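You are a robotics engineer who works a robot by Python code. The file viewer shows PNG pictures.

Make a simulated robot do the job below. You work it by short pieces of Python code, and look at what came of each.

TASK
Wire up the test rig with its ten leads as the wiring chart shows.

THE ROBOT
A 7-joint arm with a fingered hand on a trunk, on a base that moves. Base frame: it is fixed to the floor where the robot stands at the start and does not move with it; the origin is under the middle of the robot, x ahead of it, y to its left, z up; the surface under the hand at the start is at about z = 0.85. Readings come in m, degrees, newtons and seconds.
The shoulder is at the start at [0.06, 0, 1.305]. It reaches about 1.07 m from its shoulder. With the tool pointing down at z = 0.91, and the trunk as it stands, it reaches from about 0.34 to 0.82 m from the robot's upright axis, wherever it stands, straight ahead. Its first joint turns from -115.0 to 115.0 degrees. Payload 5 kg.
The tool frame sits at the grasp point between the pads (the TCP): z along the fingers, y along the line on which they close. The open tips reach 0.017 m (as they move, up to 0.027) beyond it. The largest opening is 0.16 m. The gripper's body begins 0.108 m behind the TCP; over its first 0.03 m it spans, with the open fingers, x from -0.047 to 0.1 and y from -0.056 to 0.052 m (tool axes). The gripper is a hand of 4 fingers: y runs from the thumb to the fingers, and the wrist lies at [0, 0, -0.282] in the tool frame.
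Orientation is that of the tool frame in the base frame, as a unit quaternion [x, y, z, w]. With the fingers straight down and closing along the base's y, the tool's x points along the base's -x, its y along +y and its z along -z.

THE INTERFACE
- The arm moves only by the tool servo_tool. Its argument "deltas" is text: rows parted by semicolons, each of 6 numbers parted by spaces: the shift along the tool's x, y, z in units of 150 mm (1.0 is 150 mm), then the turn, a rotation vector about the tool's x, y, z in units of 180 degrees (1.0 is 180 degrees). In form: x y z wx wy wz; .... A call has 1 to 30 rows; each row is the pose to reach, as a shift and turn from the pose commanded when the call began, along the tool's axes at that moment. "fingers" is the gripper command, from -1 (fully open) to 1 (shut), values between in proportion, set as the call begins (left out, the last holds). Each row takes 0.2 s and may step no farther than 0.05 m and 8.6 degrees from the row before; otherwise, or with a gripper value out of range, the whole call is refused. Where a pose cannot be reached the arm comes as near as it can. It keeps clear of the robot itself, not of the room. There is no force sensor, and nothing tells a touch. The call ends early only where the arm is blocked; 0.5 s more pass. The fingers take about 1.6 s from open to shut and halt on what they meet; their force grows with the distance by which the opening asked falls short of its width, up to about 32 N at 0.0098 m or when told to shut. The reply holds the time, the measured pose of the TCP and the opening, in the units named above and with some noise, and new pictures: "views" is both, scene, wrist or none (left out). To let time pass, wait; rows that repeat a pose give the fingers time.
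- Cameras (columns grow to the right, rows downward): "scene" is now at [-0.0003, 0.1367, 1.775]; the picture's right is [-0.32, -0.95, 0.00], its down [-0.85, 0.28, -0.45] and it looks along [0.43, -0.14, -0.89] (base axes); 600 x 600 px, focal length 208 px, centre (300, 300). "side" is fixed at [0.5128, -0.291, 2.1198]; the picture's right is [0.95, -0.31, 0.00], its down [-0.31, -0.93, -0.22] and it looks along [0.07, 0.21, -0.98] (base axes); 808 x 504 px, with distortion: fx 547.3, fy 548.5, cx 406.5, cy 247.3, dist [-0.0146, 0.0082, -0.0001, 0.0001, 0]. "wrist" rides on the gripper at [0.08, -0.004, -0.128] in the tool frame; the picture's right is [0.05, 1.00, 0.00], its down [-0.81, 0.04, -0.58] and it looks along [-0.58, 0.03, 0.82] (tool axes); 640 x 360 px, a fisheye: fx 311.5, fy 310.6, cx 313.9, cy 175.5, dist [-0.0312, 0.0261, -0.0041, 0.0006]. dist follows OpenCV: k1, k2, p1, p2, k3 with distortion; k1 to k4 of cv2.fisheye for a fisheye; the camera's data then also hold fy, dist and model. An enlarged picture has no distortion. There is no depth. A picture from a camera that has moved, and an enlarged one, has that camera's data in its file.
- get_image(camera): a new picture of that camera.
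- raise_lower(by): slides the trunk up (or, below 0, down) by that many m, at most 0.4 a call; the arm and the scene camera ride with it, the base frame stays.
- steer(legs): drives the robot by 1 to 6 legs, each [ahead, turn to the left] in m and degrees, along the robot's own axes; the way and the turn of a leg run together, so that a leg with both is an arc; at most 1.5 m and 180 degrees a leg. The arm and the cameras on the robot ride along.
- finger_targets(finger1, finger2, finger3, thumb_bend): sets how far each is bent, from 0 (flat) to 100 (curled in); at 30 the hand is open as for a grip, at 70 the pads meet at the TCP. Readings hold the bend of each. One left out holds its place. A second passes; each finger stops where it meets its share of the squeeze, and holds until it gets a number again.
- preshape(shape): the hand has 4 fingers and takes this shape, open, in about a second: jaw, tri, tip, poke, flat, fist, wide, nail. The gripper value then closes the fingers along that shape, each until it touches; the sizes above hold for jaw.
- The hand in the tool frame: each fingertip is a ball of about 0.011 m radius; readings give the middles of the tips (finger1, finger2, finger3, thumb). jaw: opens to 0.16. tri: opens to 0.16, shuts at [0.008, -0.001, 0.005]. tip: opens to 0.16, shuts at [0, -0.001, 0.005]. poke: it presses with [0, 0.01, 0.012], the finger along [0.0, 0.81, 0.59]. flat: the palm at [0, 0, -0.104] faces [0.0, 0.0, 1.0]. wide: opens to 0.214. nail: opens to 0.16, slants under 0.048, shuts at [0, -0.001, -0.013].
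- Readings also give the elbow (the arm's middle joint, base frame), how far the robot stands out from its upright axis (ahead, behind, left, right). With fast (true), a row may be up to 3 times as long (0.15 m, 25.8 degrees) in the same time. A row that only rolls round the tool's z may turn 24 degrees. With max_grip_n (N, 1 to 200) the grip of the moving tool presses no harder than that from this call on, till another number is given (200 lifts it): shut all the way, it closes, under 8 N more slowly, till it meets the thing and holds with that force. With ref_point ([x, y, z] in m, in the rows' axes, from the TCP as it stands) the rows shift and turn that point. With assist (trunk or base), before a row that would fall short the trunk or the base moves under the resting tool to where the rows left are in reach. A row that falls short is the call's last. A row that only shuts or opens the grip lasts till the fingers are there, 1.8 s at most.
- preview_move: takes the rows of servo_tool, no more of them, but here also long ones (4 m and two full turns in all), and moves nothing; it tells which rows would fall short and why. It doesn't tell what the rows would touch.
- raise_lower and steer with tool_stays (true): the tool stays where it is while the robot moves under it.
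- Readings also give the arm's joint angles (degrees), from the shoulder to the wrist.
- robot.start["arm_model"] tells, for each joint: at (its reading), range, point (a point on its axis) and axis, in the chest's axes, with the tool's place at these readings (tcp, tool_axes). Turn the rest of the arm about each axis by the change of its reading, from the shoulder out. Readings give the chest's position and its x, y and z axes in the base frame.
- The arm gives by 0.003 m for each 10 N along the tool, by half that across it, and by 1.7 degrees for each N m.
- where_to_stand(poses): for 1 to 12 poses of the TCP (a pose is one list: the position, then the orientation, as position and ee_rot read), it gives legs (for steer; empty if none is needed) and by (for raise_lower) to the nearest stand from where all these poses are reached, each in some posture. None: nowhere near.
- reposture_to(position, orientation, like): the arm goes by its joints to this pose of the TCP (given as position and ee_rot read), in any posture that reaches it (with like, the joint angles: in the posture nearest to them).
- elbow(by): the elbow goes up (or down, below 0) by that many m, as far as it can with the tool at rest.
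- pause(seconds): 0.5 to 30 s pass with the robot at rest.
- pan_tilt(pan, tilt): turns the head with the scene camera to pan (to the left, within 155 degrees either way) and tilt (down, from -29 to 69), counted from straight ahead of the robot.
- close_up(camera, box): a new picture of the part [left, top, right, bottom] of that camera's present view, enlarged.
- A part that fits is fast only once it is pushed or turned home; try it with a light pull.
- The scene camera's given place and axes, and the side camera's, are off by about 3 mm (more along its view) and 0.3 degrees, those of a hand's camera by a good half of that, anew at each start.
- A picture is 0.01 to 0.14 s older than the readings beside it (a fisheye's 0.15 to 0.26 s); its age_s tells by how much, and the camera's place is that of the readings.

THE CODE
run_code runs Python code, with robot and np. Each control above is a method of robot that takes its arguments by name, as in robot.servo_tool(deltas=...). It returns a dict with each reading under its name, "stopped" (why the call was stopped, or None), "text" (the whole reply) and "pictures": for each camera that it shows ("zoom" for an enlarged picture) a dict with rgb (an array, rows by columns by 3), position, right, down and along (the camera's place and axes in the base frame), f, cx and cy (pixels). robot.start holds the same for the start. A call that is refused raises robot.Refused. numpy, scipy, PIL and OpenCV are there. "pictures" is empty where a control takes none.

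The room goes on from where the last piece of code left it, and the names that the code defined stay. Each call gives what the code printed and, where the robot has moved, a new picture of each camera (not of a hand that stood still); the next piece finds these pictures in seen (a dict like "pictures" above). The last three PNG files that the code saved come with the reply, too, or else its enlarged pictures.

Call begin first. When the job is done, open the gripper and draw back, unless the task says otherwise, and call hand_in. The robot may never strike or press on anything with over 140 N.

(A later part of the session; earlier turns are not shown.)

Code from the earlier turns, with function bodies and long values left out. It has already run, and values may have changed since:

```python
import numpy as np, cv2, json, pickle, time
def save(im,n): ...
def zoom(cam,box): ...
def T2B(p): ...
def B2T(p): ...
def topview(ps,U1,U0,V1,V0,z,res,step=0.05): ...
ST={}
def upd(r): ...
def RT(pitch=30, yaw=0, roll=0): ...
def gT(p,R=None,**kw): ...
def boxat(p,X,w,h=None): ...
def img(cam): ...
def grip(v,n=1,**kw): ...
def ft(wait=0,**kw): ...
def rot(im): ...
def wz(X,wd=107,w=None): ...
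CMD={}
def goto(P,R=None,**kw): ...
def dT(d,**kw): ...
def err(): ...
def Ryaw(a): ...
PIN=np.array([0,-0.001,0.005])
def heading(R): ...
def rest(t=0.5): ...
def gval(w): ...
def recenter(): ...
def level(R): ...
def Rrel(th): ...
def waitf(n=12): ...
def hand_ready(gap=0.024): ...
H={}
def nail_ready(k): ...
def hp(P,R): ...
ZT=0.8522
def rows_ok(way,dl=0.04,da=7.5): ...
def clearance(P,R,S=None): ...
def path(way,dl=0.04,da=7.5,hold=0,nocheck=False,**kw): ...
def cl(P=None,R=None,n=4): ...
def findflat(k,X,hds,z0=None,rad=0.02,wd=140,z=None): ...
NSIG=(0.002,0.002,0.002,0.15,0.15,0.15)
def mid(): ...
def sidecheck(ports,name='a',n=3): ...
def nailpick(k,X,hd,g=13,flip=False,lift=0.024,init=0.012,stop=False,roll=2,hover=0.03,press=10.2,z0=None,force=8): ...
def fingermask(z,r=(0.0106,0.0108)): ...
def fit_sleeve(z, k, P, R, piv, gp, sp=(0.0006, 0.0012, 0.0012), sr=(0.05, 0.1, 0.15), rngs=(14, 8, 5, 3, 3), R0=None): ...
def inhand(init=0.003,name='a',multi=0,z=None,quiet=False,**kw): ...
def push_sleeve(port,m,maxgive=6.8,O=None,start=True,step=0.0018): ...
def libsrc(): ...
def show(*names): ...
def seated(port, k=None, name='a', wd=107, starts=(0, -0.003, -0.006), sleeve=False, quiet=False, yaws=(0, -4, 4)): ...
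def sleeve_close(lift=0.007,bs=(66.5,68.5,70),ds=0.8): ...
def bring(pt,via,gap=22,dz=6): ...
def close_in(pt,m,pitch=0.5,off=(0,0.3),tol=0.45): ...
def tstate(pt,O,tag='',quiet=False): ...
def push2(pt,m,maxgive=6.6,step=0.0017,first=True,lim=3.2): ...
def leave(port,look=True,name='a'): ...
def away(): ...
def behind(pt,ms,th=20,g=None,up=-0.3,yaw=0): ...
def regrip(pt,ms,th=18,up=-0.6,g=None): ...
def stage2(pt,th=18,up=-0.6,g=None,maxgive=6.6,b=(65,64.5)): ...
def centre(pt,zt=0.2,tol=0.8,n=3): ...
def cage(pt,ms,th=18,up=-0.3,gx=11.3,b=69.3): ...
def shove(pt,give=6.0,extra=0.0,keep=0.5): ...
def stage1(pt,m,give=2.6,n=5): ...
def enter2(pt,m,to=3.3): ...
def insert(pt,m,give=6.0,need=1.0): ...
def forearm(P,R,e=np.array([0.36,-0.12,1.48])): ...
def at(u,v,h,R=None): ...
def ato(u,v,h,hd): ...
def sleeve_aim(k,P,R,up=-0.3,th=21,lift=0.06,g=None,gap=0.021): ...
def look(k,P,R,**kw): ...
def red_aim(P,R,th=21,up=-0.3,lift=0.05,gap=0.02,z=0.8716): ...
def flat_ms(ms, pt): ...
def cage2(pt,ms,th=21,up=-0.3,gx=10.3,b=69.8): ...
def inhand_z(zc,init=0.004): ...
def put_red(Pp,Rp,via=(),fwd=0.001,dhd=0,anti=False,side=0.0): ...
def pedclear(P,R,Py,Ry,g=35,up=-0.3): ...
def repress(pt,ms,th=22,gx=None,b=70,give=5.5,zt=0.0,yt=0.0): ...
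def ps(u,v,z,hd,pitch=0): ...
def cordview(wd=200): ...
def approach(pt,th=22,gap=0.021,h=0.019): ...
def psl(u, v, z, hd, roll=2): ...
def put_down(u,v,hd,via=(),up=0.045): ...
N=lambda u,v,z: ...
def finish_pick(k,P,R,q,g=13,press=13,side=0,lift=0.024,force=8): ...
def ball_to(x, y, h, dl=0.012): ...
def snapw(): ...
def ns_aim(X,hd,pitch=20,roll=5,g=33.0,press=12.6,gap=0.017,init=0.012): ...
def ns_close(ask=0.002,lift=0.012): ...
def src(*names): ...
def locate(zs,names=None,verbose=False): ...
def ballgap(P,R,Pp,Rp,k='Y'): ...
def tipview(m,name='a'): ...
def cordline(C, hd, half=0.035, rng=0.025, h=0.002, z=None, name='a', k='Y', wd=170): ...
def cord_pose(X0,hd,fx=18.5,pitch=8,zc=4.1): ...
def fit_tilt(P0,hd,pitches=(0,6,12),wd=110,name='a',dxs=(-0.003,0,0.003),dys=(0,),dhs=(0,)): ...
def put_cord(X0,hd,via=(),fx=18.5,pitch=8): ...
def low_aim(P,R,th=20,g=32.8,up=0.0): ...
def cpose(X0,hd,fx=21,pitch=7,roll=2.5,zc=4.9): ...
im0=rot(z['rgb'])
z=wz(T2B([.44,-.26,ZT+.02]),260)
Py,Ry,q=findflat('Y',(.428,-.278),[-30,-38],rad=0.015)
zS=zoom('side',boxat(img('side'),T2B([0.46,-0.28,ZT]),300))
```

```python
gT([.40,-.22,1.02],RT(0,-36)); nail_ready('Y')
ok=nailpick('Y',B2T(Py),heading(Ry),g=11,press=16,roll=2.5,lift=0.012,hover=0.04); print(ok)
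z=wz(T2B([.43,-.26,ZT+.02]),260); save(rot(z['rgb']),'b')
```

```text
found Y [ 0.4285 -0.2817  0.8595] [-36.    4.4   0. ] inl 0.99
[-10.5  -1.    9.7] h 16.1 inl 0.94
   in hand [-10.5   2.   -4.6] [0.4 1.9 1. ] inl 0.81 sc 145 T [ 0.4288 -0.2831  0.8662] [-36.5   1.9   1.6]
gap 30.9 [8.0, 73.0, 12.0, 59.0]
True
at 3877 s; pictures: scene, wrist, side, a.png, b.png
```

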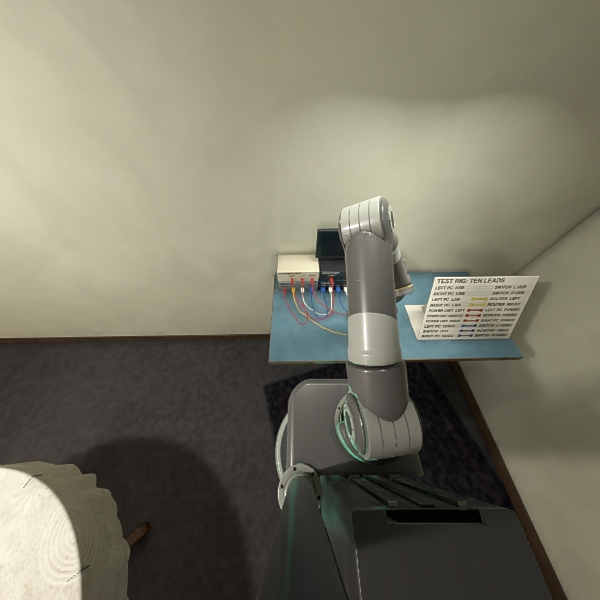

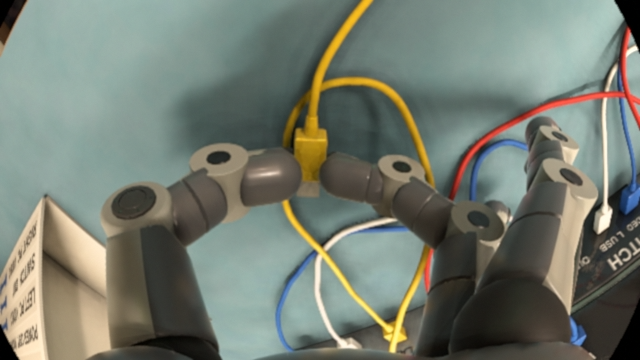

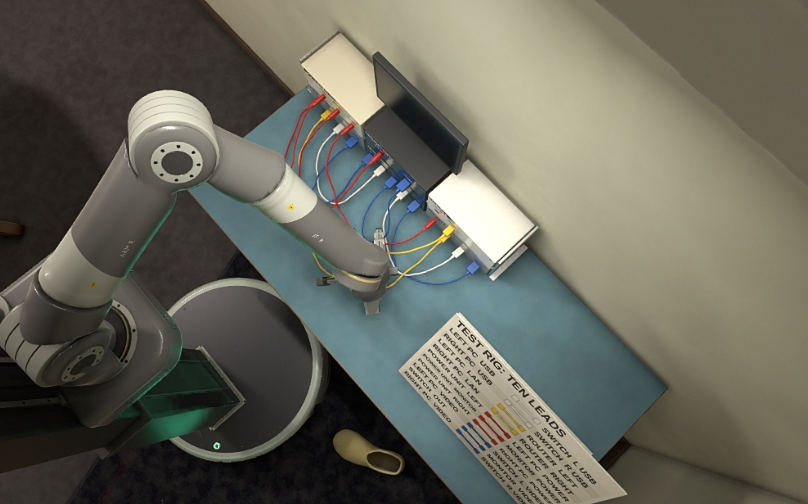

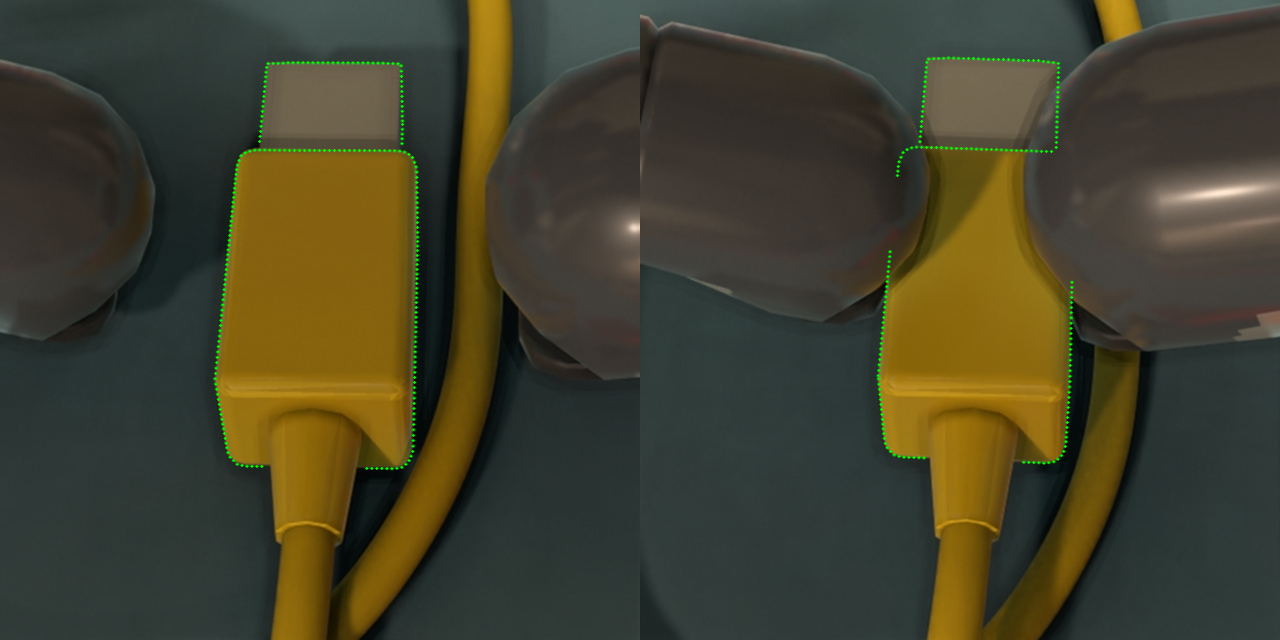

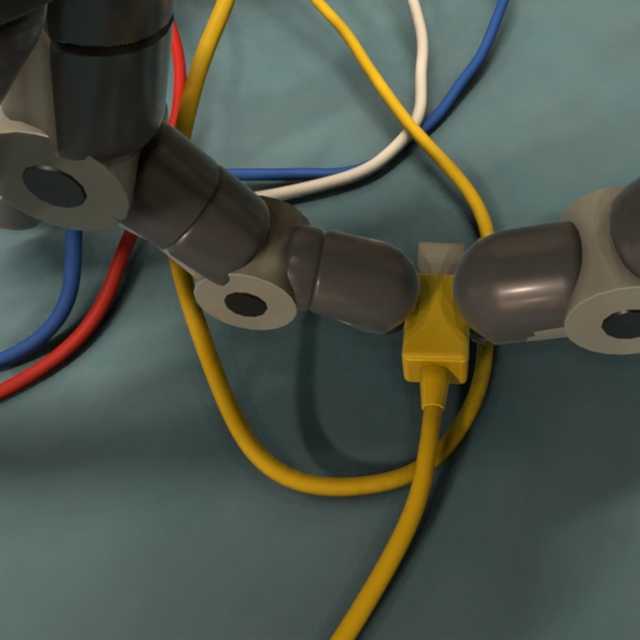

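```python
path([psl(.385,-.245,ZT+.018,-36),psl(.352,-.205,ZT+.018,-36),psl(.338,-.165,ZT+.014,-36)],dl=0.008,da=4); rest(); recenter(); q=inhand(init=0.004,sig=NSIG)
P=H['P'].copy(); dz=(ZT+0.0078)-(P-H['R'][:,0]*0.012)[2]; print(dz); dT([0,0,dz],dl=0.006,hold=1); rest()
grip(gval(0.025),n=3,max_grip_n=200); waitf(); dT([0,0,0.045],dl=0.015); rest(); recenter()
Py,Ry,q=findflat('Y',B2T(P-H['R'][:,0]*0.012),[-40,-55],rad=0.015)
zS=zoom('side',boxat(img('side'),T2B([0.46,-0.28,ZT]),300)); save(topview([zS],0.62,0.33,-0.10,-0.40,ZT+0.003,0.0004),'b')
```

```text
in hand [-10.7   2.   -4.3] [0.3 1.7 1.2] inl 0.81 sc 142 T [ 0.3676 -0.1833  0.8699] [-36.    2.1   1.2]
-0.010347511001219334
found Y [ 0.3676 -0.1849  0.8582] [-34.9   1.7  -0.1] inl 0.88
at 3886 s; pictures: scene, wrist, side, a.png, b.png
```

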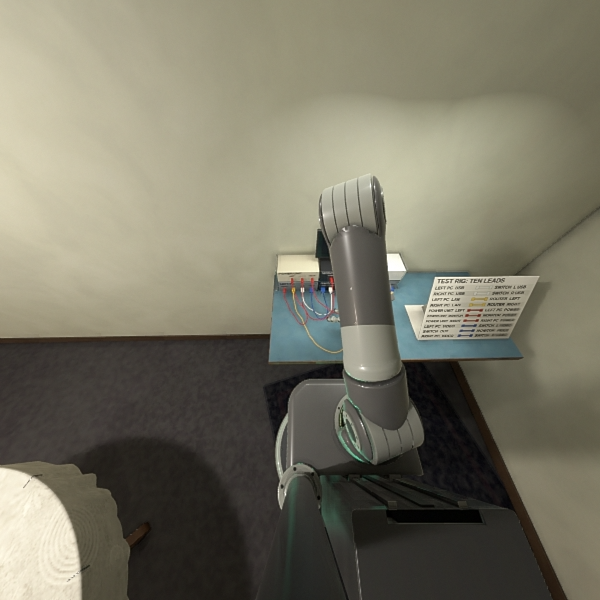

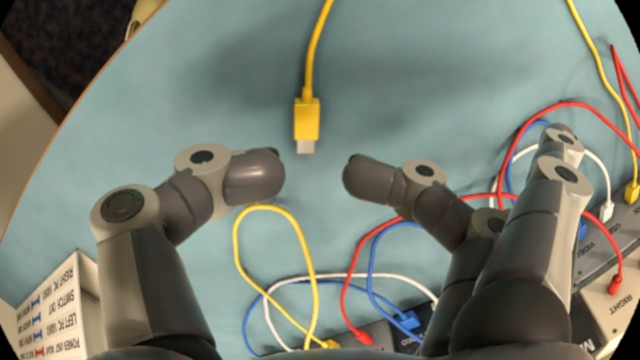

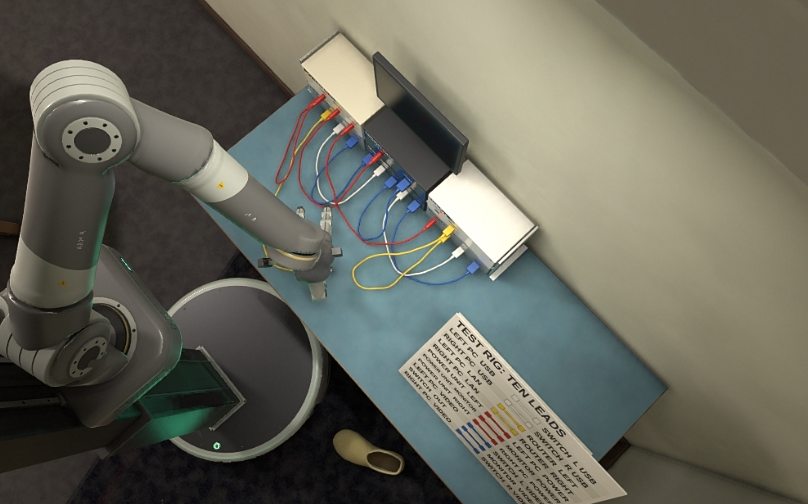

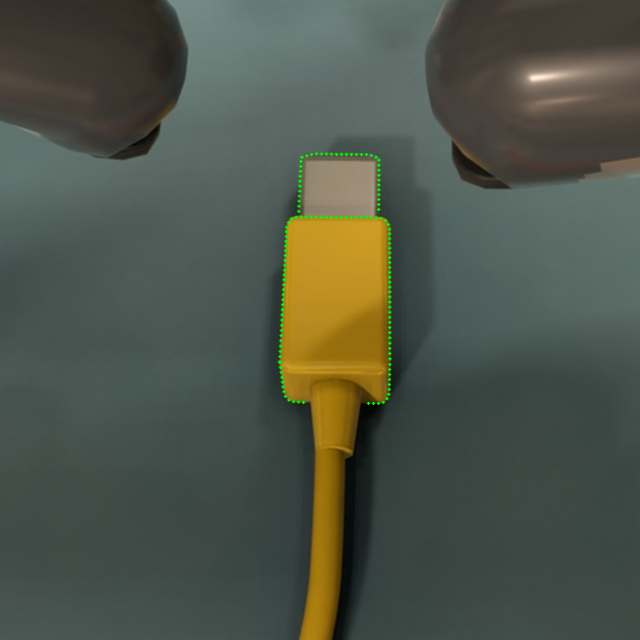

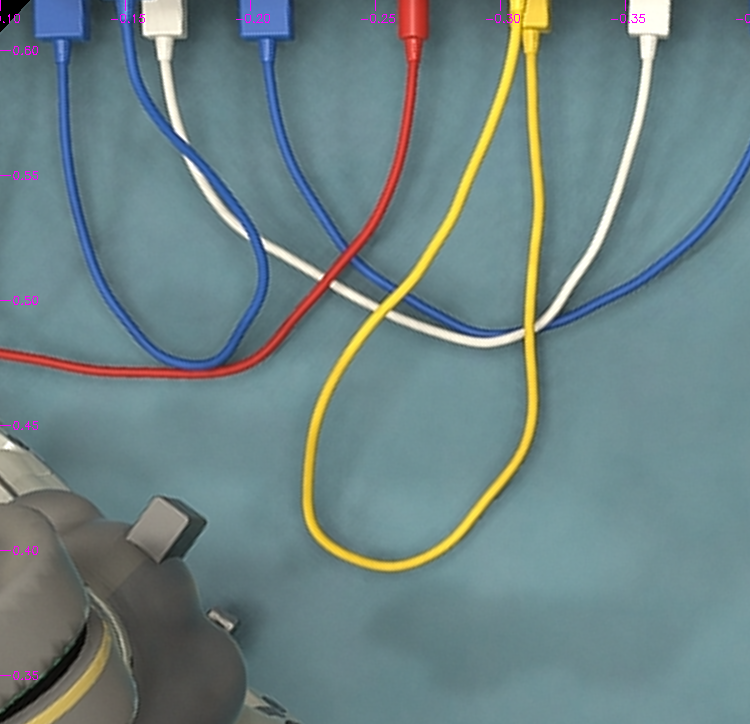

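```python
f1=np.array(ST['fingertips'][0]); print(ST['fingertips'])
Rh=RT(0,-90,-9)
def f1pose(u,v,h): return T2B([u,v,ZT+h])-Rh@f1,Rh
way=[f1pose(.43,-.262,.11),f1pose(.432,-.256,.024)]
print(rows_ok(way),[ (round(d,1),a,b) for d,a,b in clearance(*way[1])[:4]],B2T(way[1][0]))
dT([0,0,0.04]); path(way[:1]); path(way[1:],dl=0.02); rest()
z=wz(T2B([.43,-.25,ZT+.02]),300); im0=rot(z['rgb'])
path([f1pose(.436,-.21,.024),f1pose(.444,-.175,.024)],dl=0.01); rest(); z=wz(T2B([.43,-.22,ZT+.02]),300); save(np.hstack([im0,rot(z['rgb'])]),'a')
```

```text
[[0.0299, 0.1254, -0.0158], [-0.0005, 0.0238, -0.0117], [-0.0297, 0.122, -0.012], [0.0003, -0.026, -0.0138]]
True [(np.float64(9.8), 'f3', 'table'), (np.float64(13.0), 'f1', 'table'), (np.float64(24.8), 'f2', 'table'), (np.float64(33.7), 'th', 'table')] [ 0.3057 -0.2859  0.8802]
at 3894 s; pictures: scene, wrist, side, a.png
```

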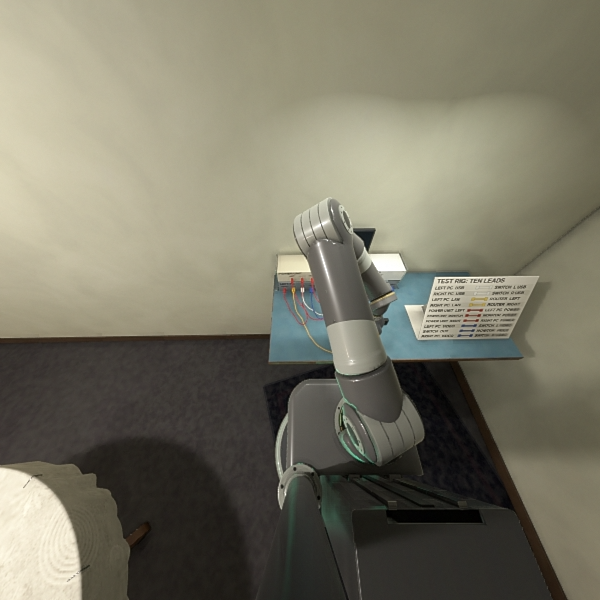

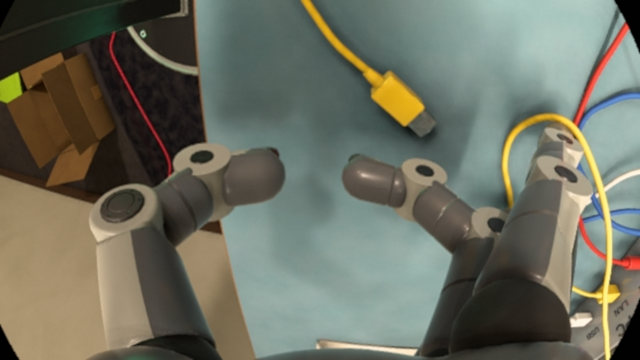

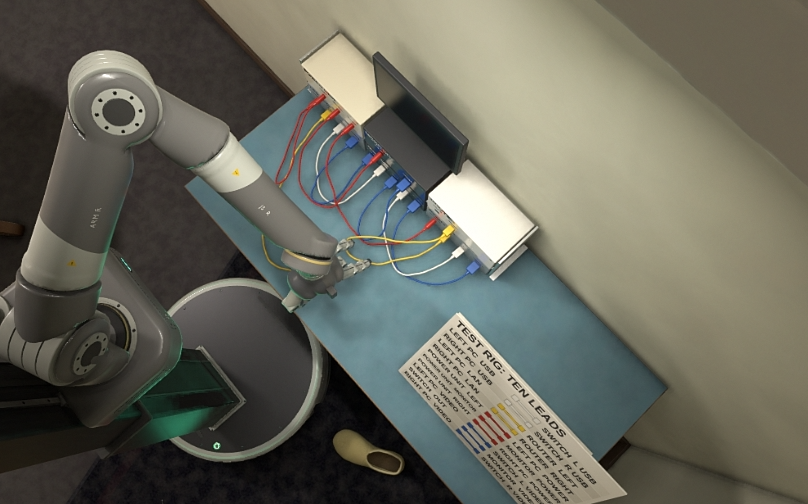

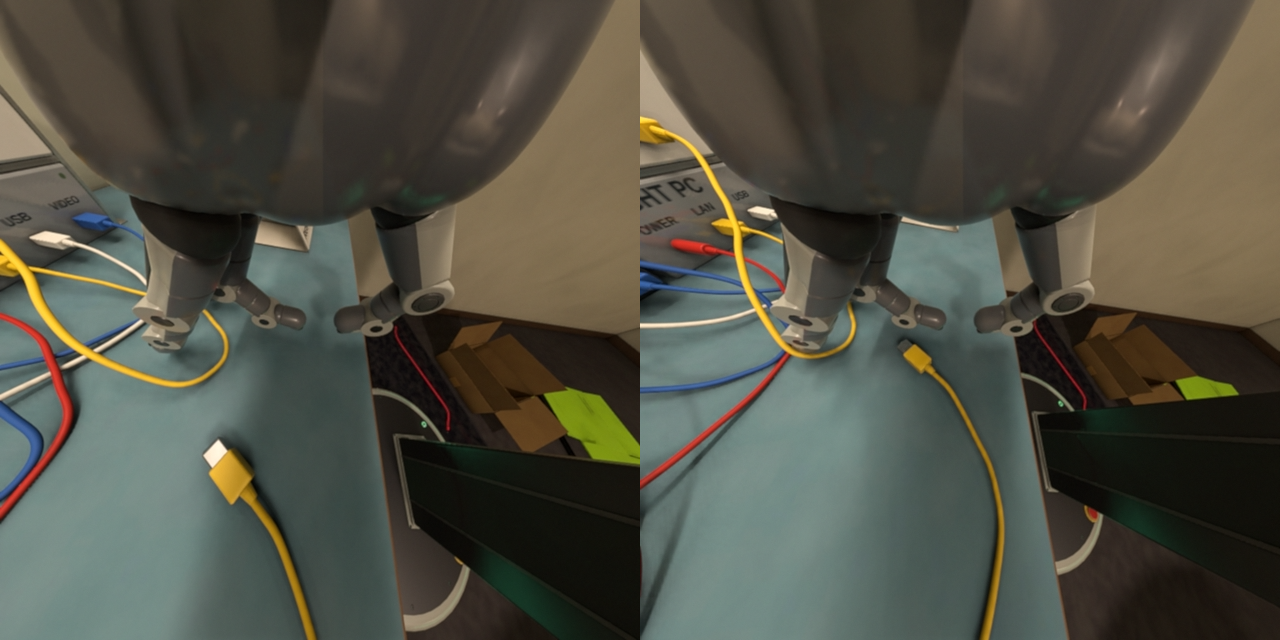

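```python
path([f1pose(.442,-.195,.024),f1pose(.435,-.20,.06),f1pose(.42,-.20,.13)],dl=0.012); gT([.37,-.17,.985],RT(8,-35)); rest(); recenter()
upd(robot.preshape(shape='jaw')); waitf(); zW=wz(T2B([.43,-.22,ZT+.01]),200)
gT([.40,-.08,1.03],RT(10,-25)); rest()
zS=zoom('side',boxat(img('side'),T2B([0.46,-0.24,ZT]),300)); save(topview([zS],0.62,0.33,-0.10,-0.40,ZT+0.003,0.0004),'b'); save(rot(zW['rgb']),'a')
```

```text
at 3903 s; pictures: scene, wrist, side, b.png, a.png
```

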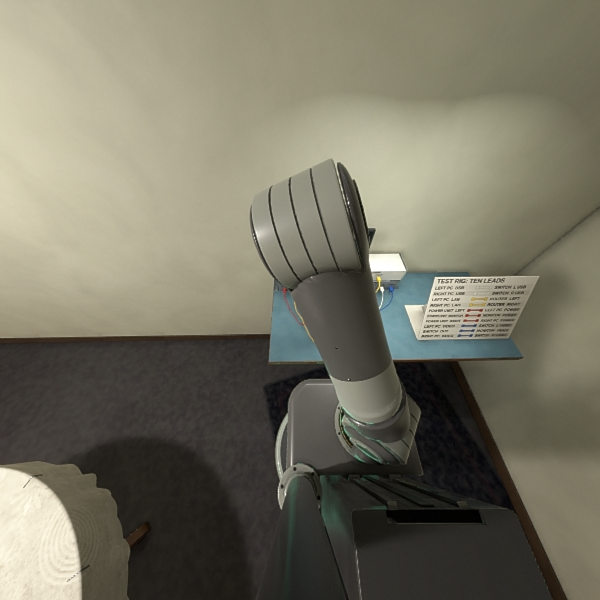

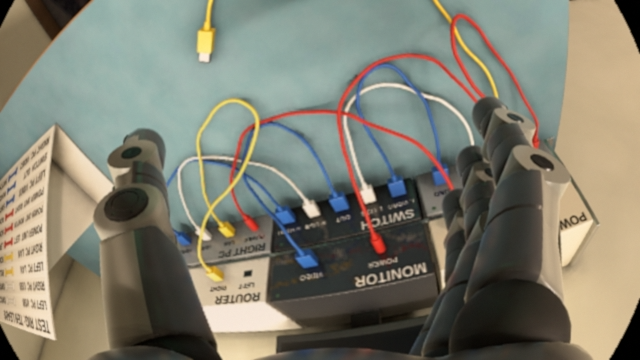

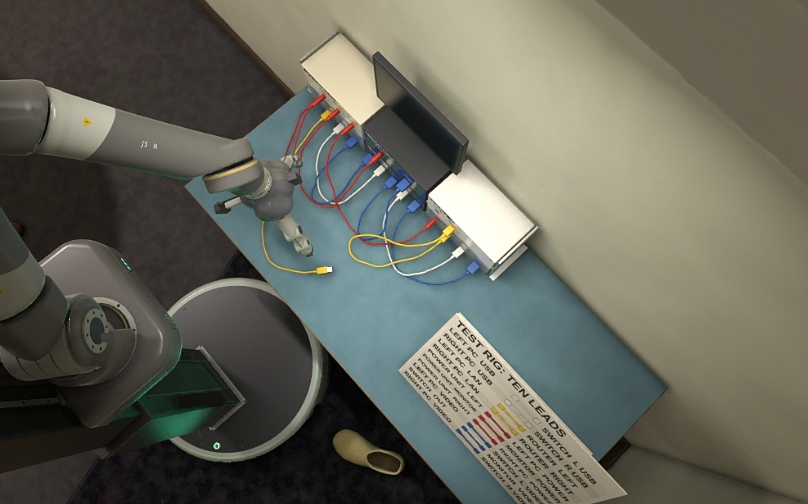

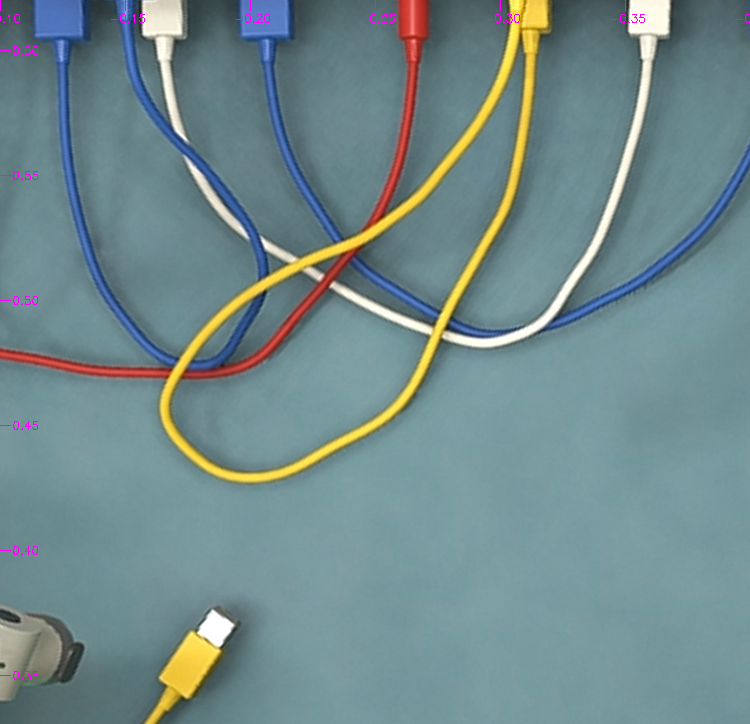

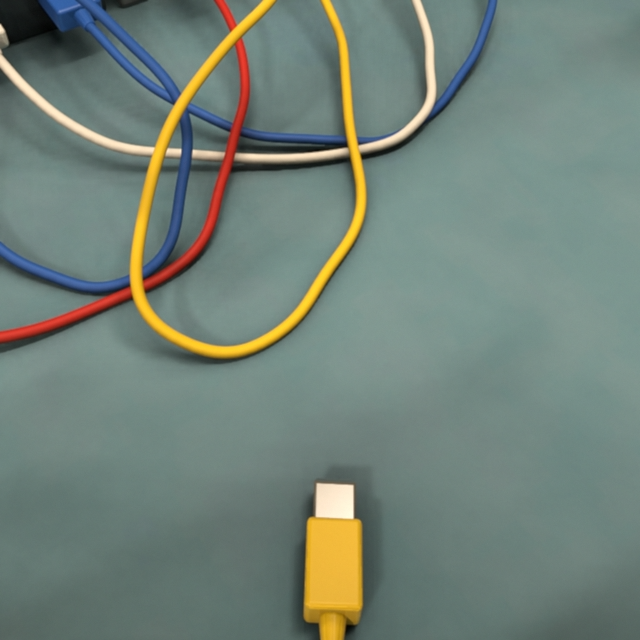

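```python
gT([.37,-.17,.97],RT(0,-35)); nail_ready('Y')
ok=nailpick('Y',B2T(Py),heading(Ry),g=11,press=14); print(ok)
if ok:
    w=[psl(.335,-.172,ZT+.03,-10),psl(.345,-.178,ZT+.03,10),psl(.365,-.18,ZT+.03,5)]
    print(rows_ok(w)); path(w,dl=0.012,da=4); rest(); recenter(); q=inhand(init=0.004,sig=NSIG,name='b')
    X0,nrm=cordline((.43,-.196),-10,half=0.025,rng=0.02,name='c')
```

```text
found Y [ 0.367  -0.1847  0.8585] [-34.7   3.1   0.2] inl 0.98
[-11.    0.8   7.3] h 13.8 inl 0.99
   in hand [-11.2   1.5 -11.3] [-0.3  0.8  0.5] inl 0.83 sc 159 T [ 0.3675 -0.1838  0.8839] [-34.4   1.    1.4]
gap 32.8 [12.0, 73.0, 15.0, 57.0]
True
True
   in hand [-11.    1.5 -11.5] [0.  0.8 0.4] inl 0.83 sc 160 T [ 0.3991 -0.1784  0.8838] [4.9 1.  1.6]
cord at [ 0.4334 -0.1966] normal -6.7 n 30 width 5.9
at 3925 s; pictures: scene, wrist, side, a.png, b.png, c.png
```

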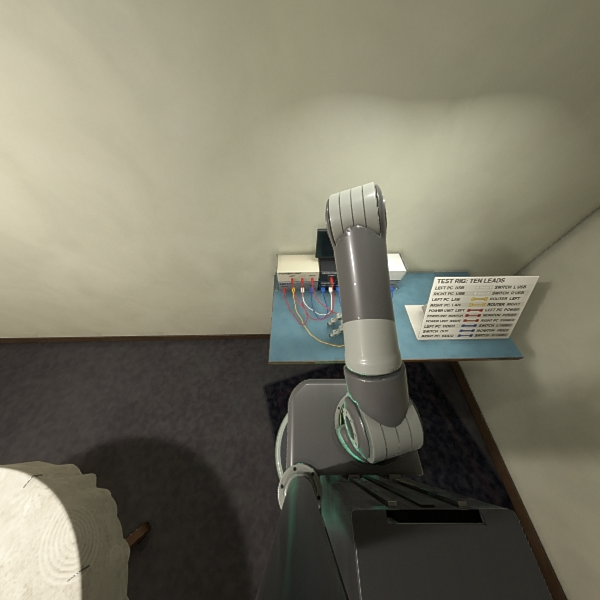

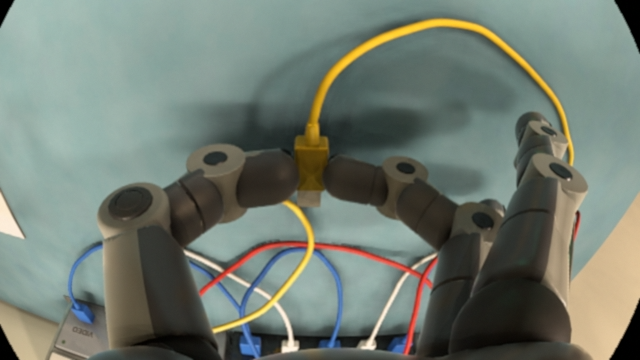

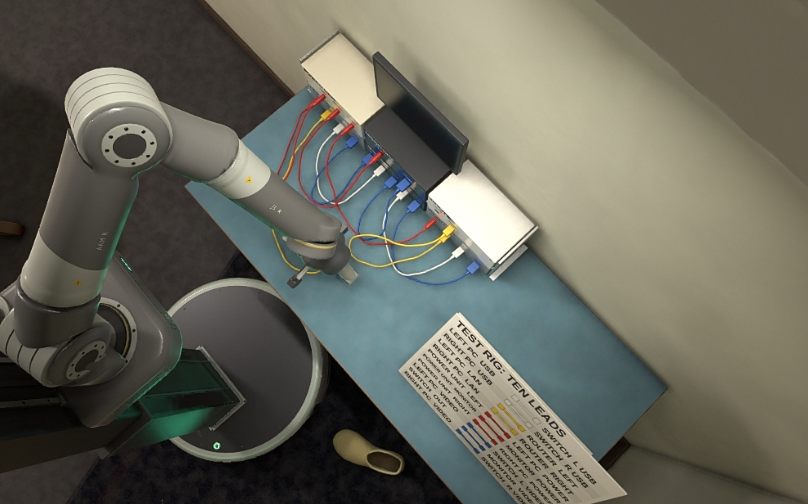

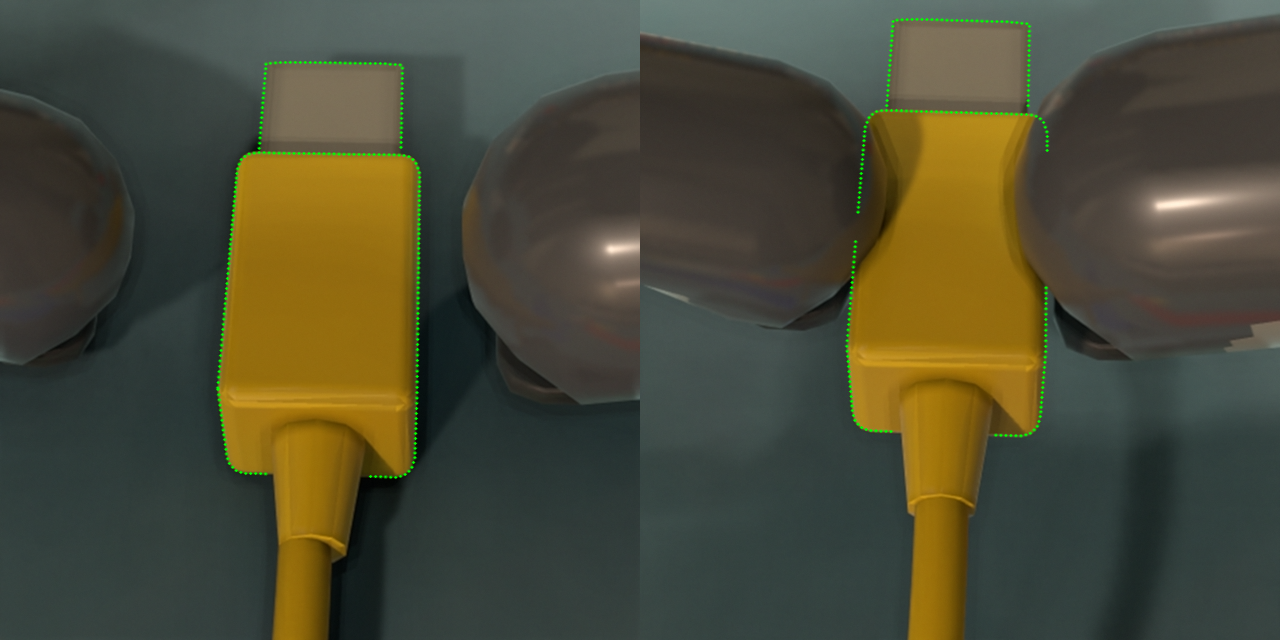

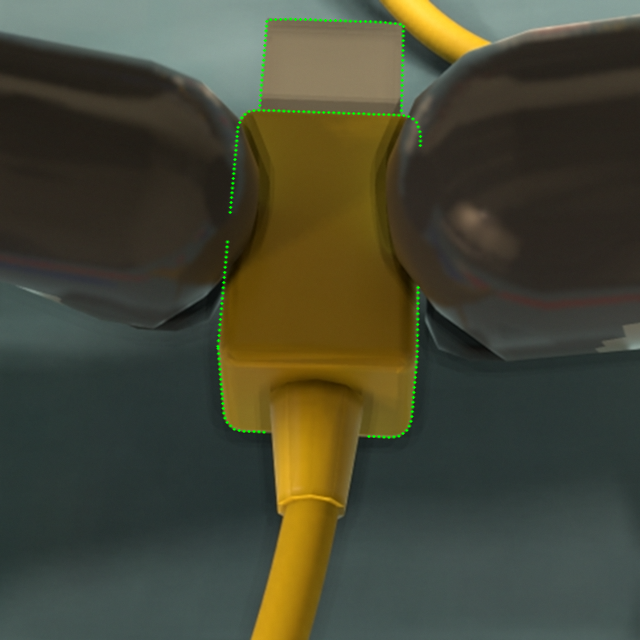

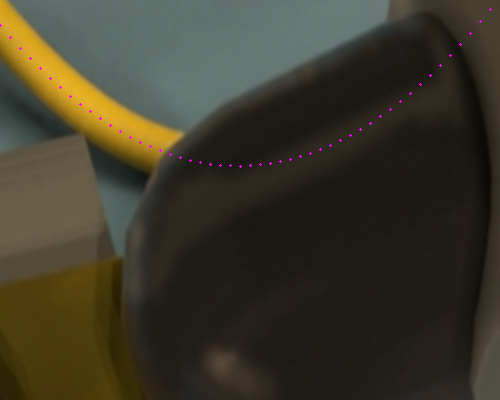

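```python
X0=np.array([.4315,-.196]); hd=-10
Ps,Rs=cpose(X0,hd,fx=20.5,pitch=6,roll=2)
Pa,Ra=cpose(X0+[-0.006,0.002],6,fx=20.5,pitch=3,roll=2)
path([psl(.385,-.186,ZT+.045,5),hp(Pa+[0,0,0.036],Ra),hp(Ps+[0,0,0.022],Rs),hp(Ps+[0,0,0.006],Rs)],dl=0.01,da=4); rest(); recenter(); inhand(init=0.004,sig=NSIG,quiet=True)
d=Ps+[0,0,0.003]-H['P']; goto(CMD['P']+d*0.85,hold=1,dl=0.004); rest(); q=inhand(init=0.003,sig=NSIG)
def fxnow(P,R,z,name='b'):
    X1,nrm=cordline(B2T(P-R[:,0]*0.021),heading(R),name=name,z=z,half=0.022,rng=0.012); fx=(B2T(P)[:2]-X1)@B2T(Ryaw(heading(R))[:,0])[:2]*1000; print('fx %.1f'%fx); return fx,nrm
fx,nrm=fxnow(H['P'],H['R'],q['z']); print(cl(n=3))
```

```text
in hand [-11.    1.5 -11.4] [-0.3  0.9  0.4] inl 0.83 sc 154 T [ 0.4516 -0.2006  0.8651] [-10.    5.7   2.7]
cord at [ 0.4329 -0.1974] normal -6.3 n 36 width 4.6
fx 19.0
[(3.6, 'f3', 'table'), (7.3, 'th', 'table'), (7.4, 'f2', 'table')]
at 3930 s; pictures: scene, wrist, side, a.png, b.png
```

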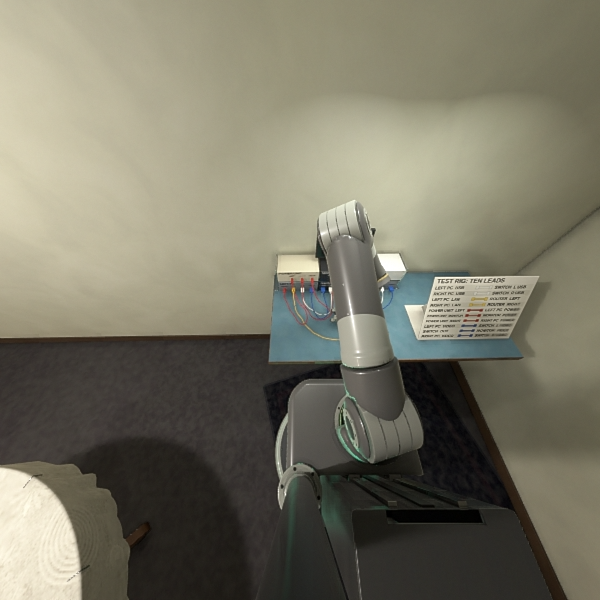

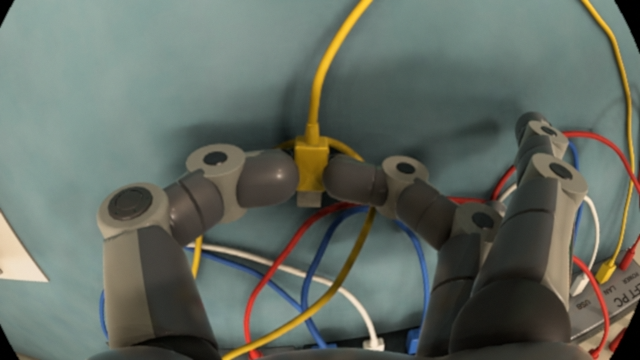

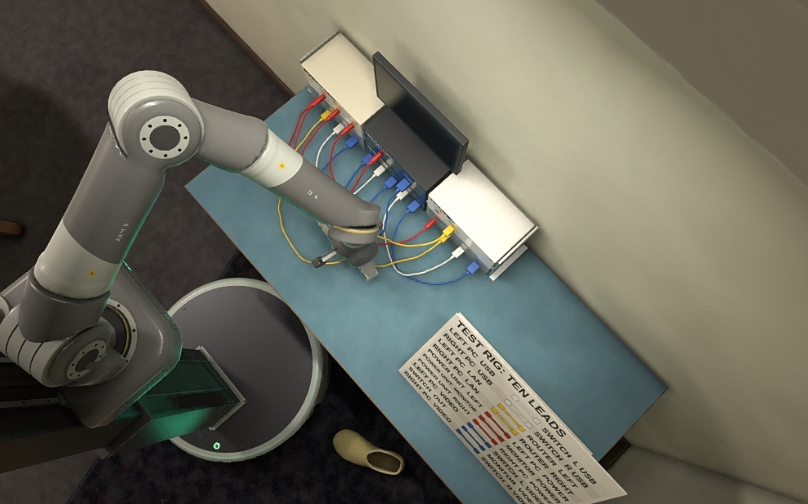

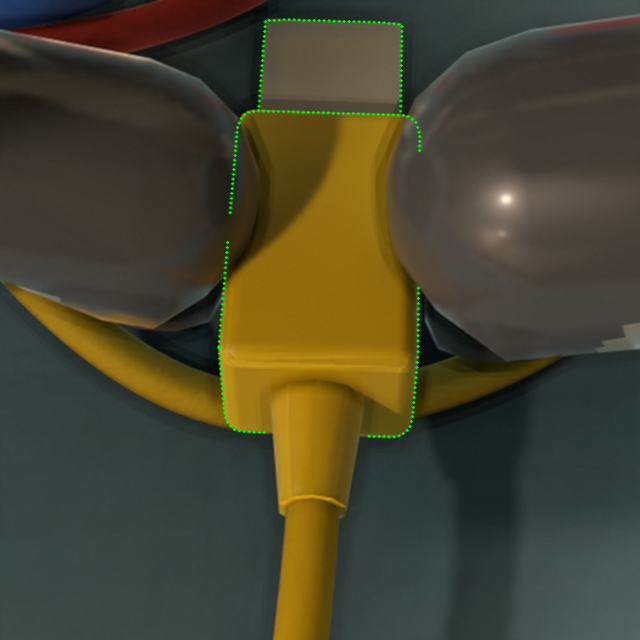

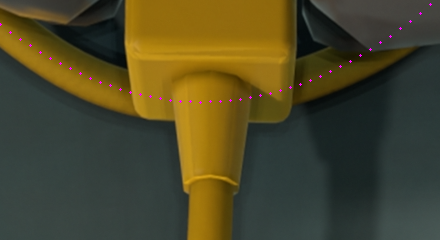

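```python
ex=Ryaw(hd)[:,0]; Pt_=H['P']+ex*0.0027; Pt_[2]=Ps[2]
goto(CMD['P']+ex*0.0027,hold=1,dl=0.003); rest(); q=inhand(init=0.003,sig=NSIG)
d=Pt_-H['P']; goto(CMD['P']+d*[0.5,0.5,1],hold=1,dl=0.003); rest(); q=inhand(init=0.003,sig=NSIG); fx,nrm=fxnow(H['P'],H['R'],q['z']); print(cl(n=3),err()[0])
```

```text
in hand [-11.1   1.5 -11.3] [-0.3  1.   0.1] inl 0.75 sc 139 T [ 0.4533 -0.2021  0.8647] [-9.6  5.8  2.7]
   in hand [-11.2   1.4 -11.2] [-0.3  1.1  0. ] inl 0.80 sc 145 T [ 0.4547 -0.2008  0.8624] [-9.5  5.9  3.2]
cord at [ 0.4328 -0.1972] normal -6.9 n 47 width 4.6
fx 22.2
[(1.4, 'f3', 'table'), (4.8, 'th', 'table'), (5.0, 'f2', 'table')] [-0.1751 -1.0769  0.5861]
at 3932 s; pictures: scene, wrist, side, a.png, b.png
```

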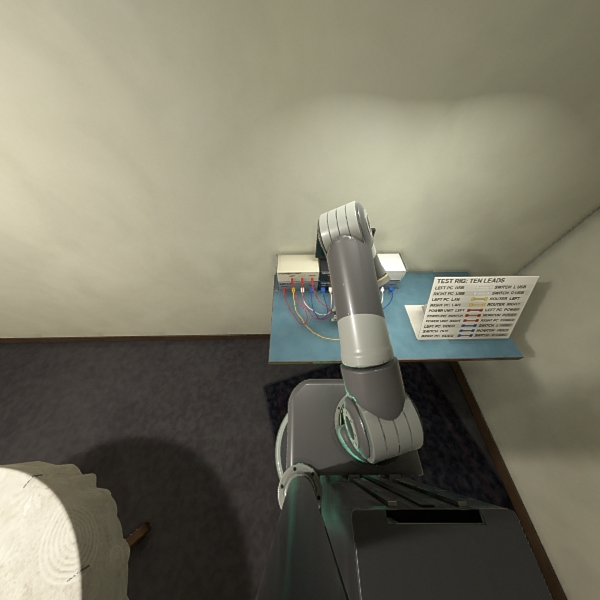

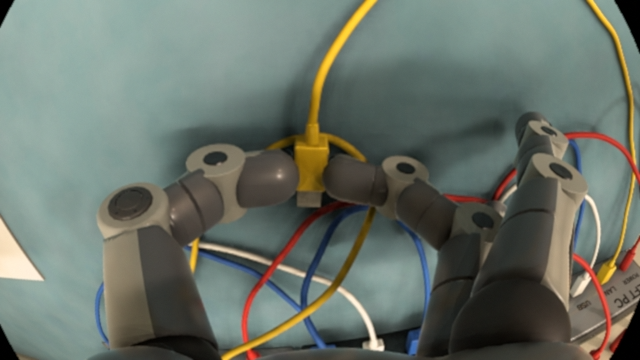

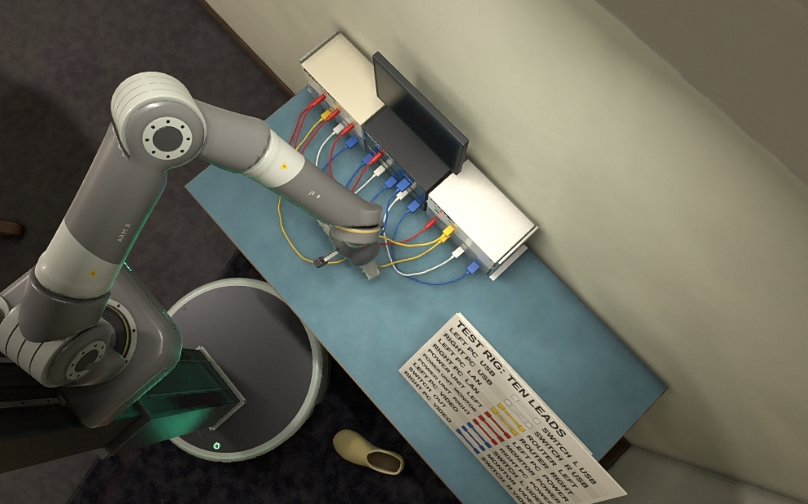

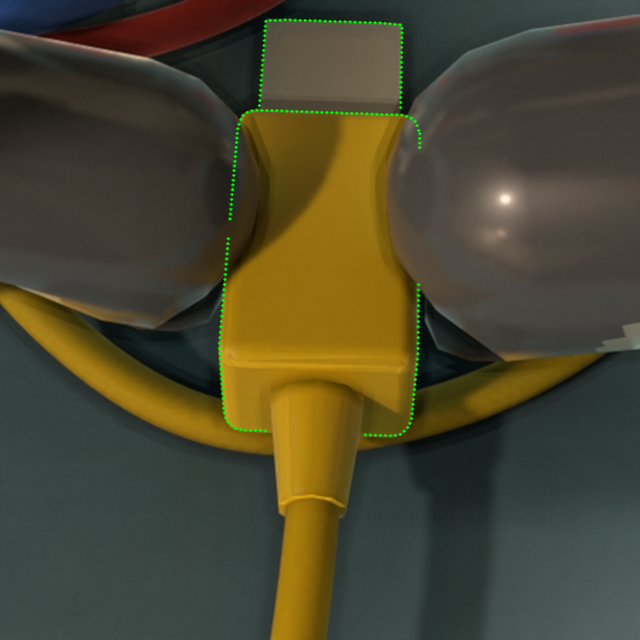

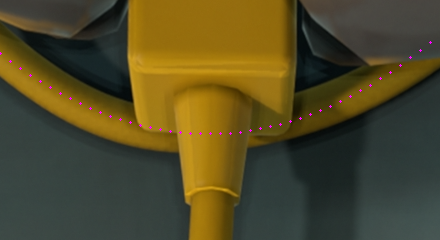

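```python
im0=q['im']; P,R=H['P'],H['R']; grip(gval(0.022),n=3,max_grip_n=200); waitf(); rest(1)
P,R,q=fit_tilt(P,heading(R),name=None,dhs=(0,-8)); save(np.hstack([im0,q['im']]),'a')
dT([0,0,0.02],dl=0.007); dT([-0.005,0,0.04],dl=0.015); gT([.39,-.19,.995],RT(8,heading(R))); hand_ready(0.021); rest(); recenter()
P,R,q=fit_tilt(P,heading(R),name='b',dhs=(0,),wd=90)
```

```text
tilted [ 0.4559 -0.2033  0.86  ] [-16.4  10.1  -0.6] inl 0.57 pinch height 13.5
hand [0.0, 65.0, 100.0, 65.0] (array([-0.0007,  0.0212,  0.0062]), array([-0.0005, -0.0231,  0.0036]))
tilted [ 0.4564 -0.2031  0.8597] [-17.7  10.9  -2.8] inl 0.93 pinch height 13.7
at 3948 s; pictures: scene, wrist, side, a.png, b.png
```

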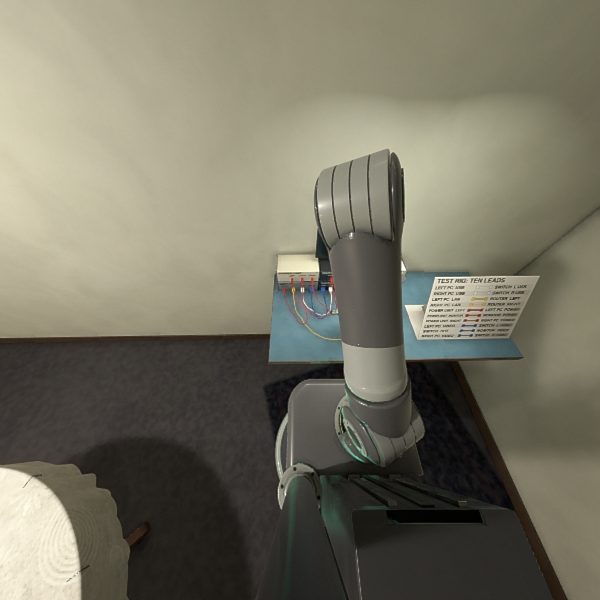

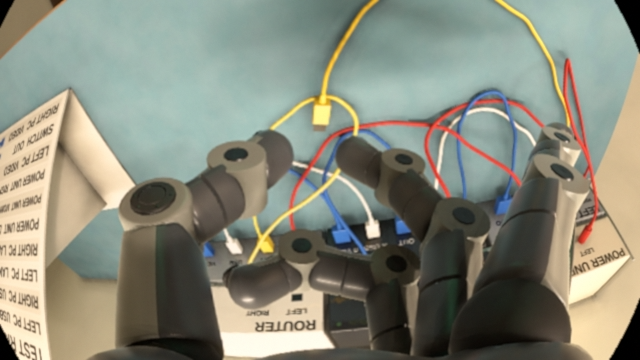

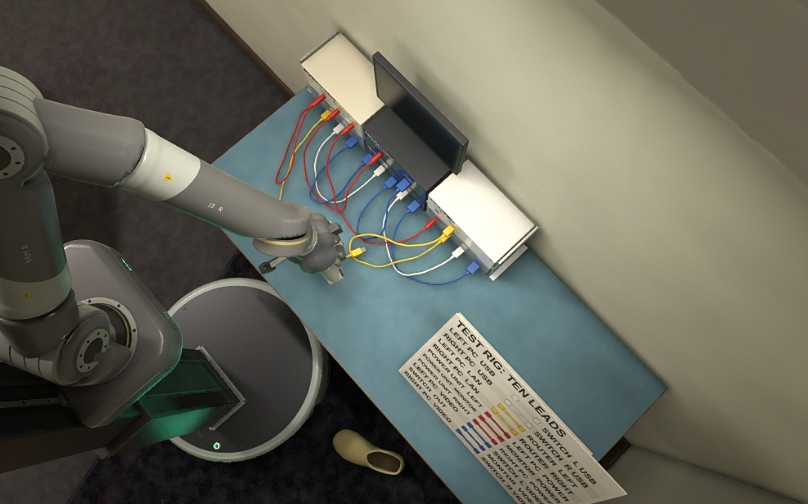

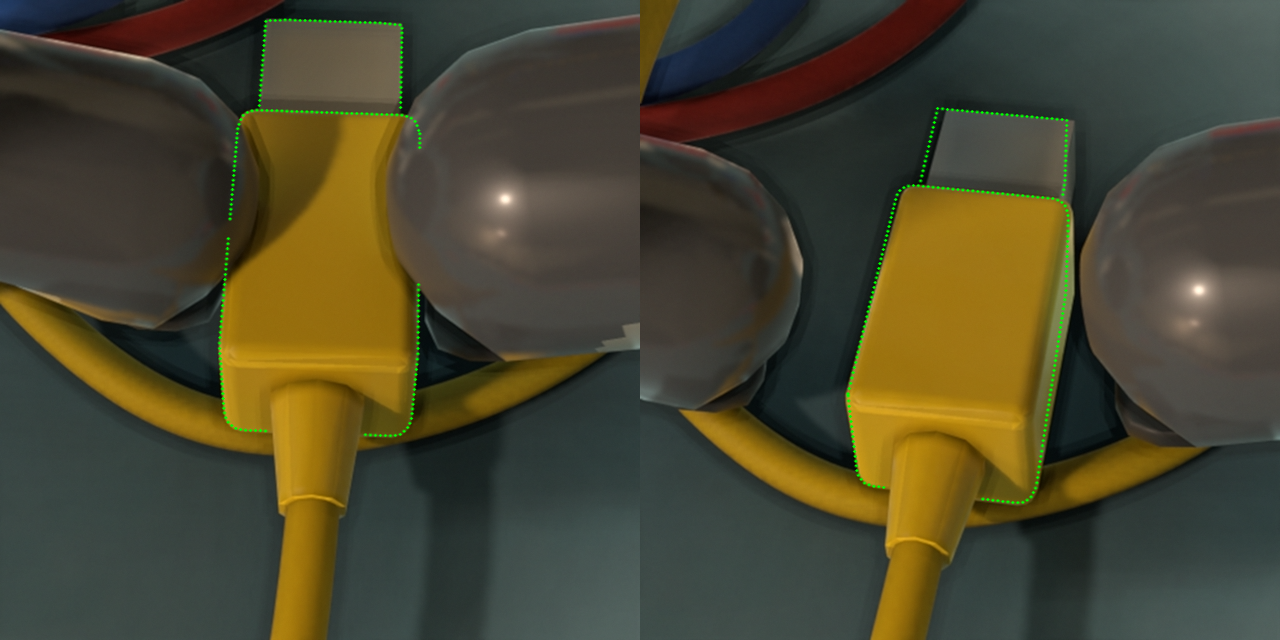

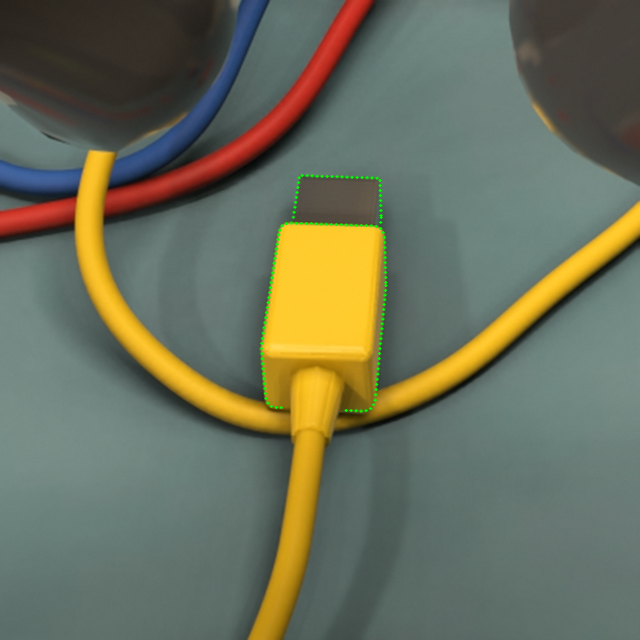

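```python
Rn=level(R)@Rrel(20); G=P+R@[-0.0328,0,0]
path([(G+T2B([-0.012,0,0.07])-Rn@PIN,Rn),(G+[0,0,0.03]-Rn@PIN,Rn)],dl=0.02); rest()
P,R,q=low_aim(P,R); print(cl(n=4))
```

```text
plug Y T [ 0.4554 -0.2024  0.8599] ypr [-17.9  10.4  -2.5] inl 0.98 n 255
plug Y T [ 0.4551 -0.2028  0.8599] ypr [-18.2  10.4  -2.5] inl 0.97 n 242
plug Y T [ 0.4543 -0.2026  0.8598] ypr [-18.1  10.4  -2.8] inl 0.98 n 241
    [-33.3   0.9   3.5] [ 0.2 20.2  2.6] [ 1.4  1.  -0.4]
plug Y T [ 0.4543 -0.2036  0.8606] ypr [-18.2  10.4  -2.6] inl 0.99 n 243
    [-31.9   0.3   2.6] [ 0.2 20.2  2.5] [ 1.3  0.8 -0.1]
plug Y T [ 0.4549 -0.2028  0.8597] ypr [-18.1  10.2  -2.6] inl 0.98 n 238
    [-32.9   0.    0.6] [ 0.1 20.1  2.5] [ 0.2  1.5 -1.8]
plug Y T [ 0.4549 -0.2028  0.8595] ypr [-18.2  10.2  -2.6] inl 1.00 n 245
    [-33.    0.1   0.8] [ 0.2 20.1  2.5] [ 0.2  1.5 -1.3]
plug Y T [ 0.4549 -0.2025  0.8589] ypr [-18.1  10.3  -2.6] inl 0.99 n 242
    [-32.8  -0.5   1. ] [ 0.  20.2  2.3] [ 0.2  1.3 -0.8]
plug Y T [ 0.4546 -0.2014  0.8577] ypr [-18.   10.4  -2.6] inl 0.98 n 239
    [-33.3  -1.8   1.3] [-0.  20.2  2.2] [0.9 0.  0.7]
(array([-0.0001,  0.0198,  0.0073]), array([ 0.0005, -0.0225,  0.0029]))
[(-1.5, 'f2', 'table'), (2.0, 'th', 'table'), (14.7, 'f1', 'table'), (46.9, 'f3', 'table')]
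at 3958 s; pictures: scene, wrist, side, a.png
```

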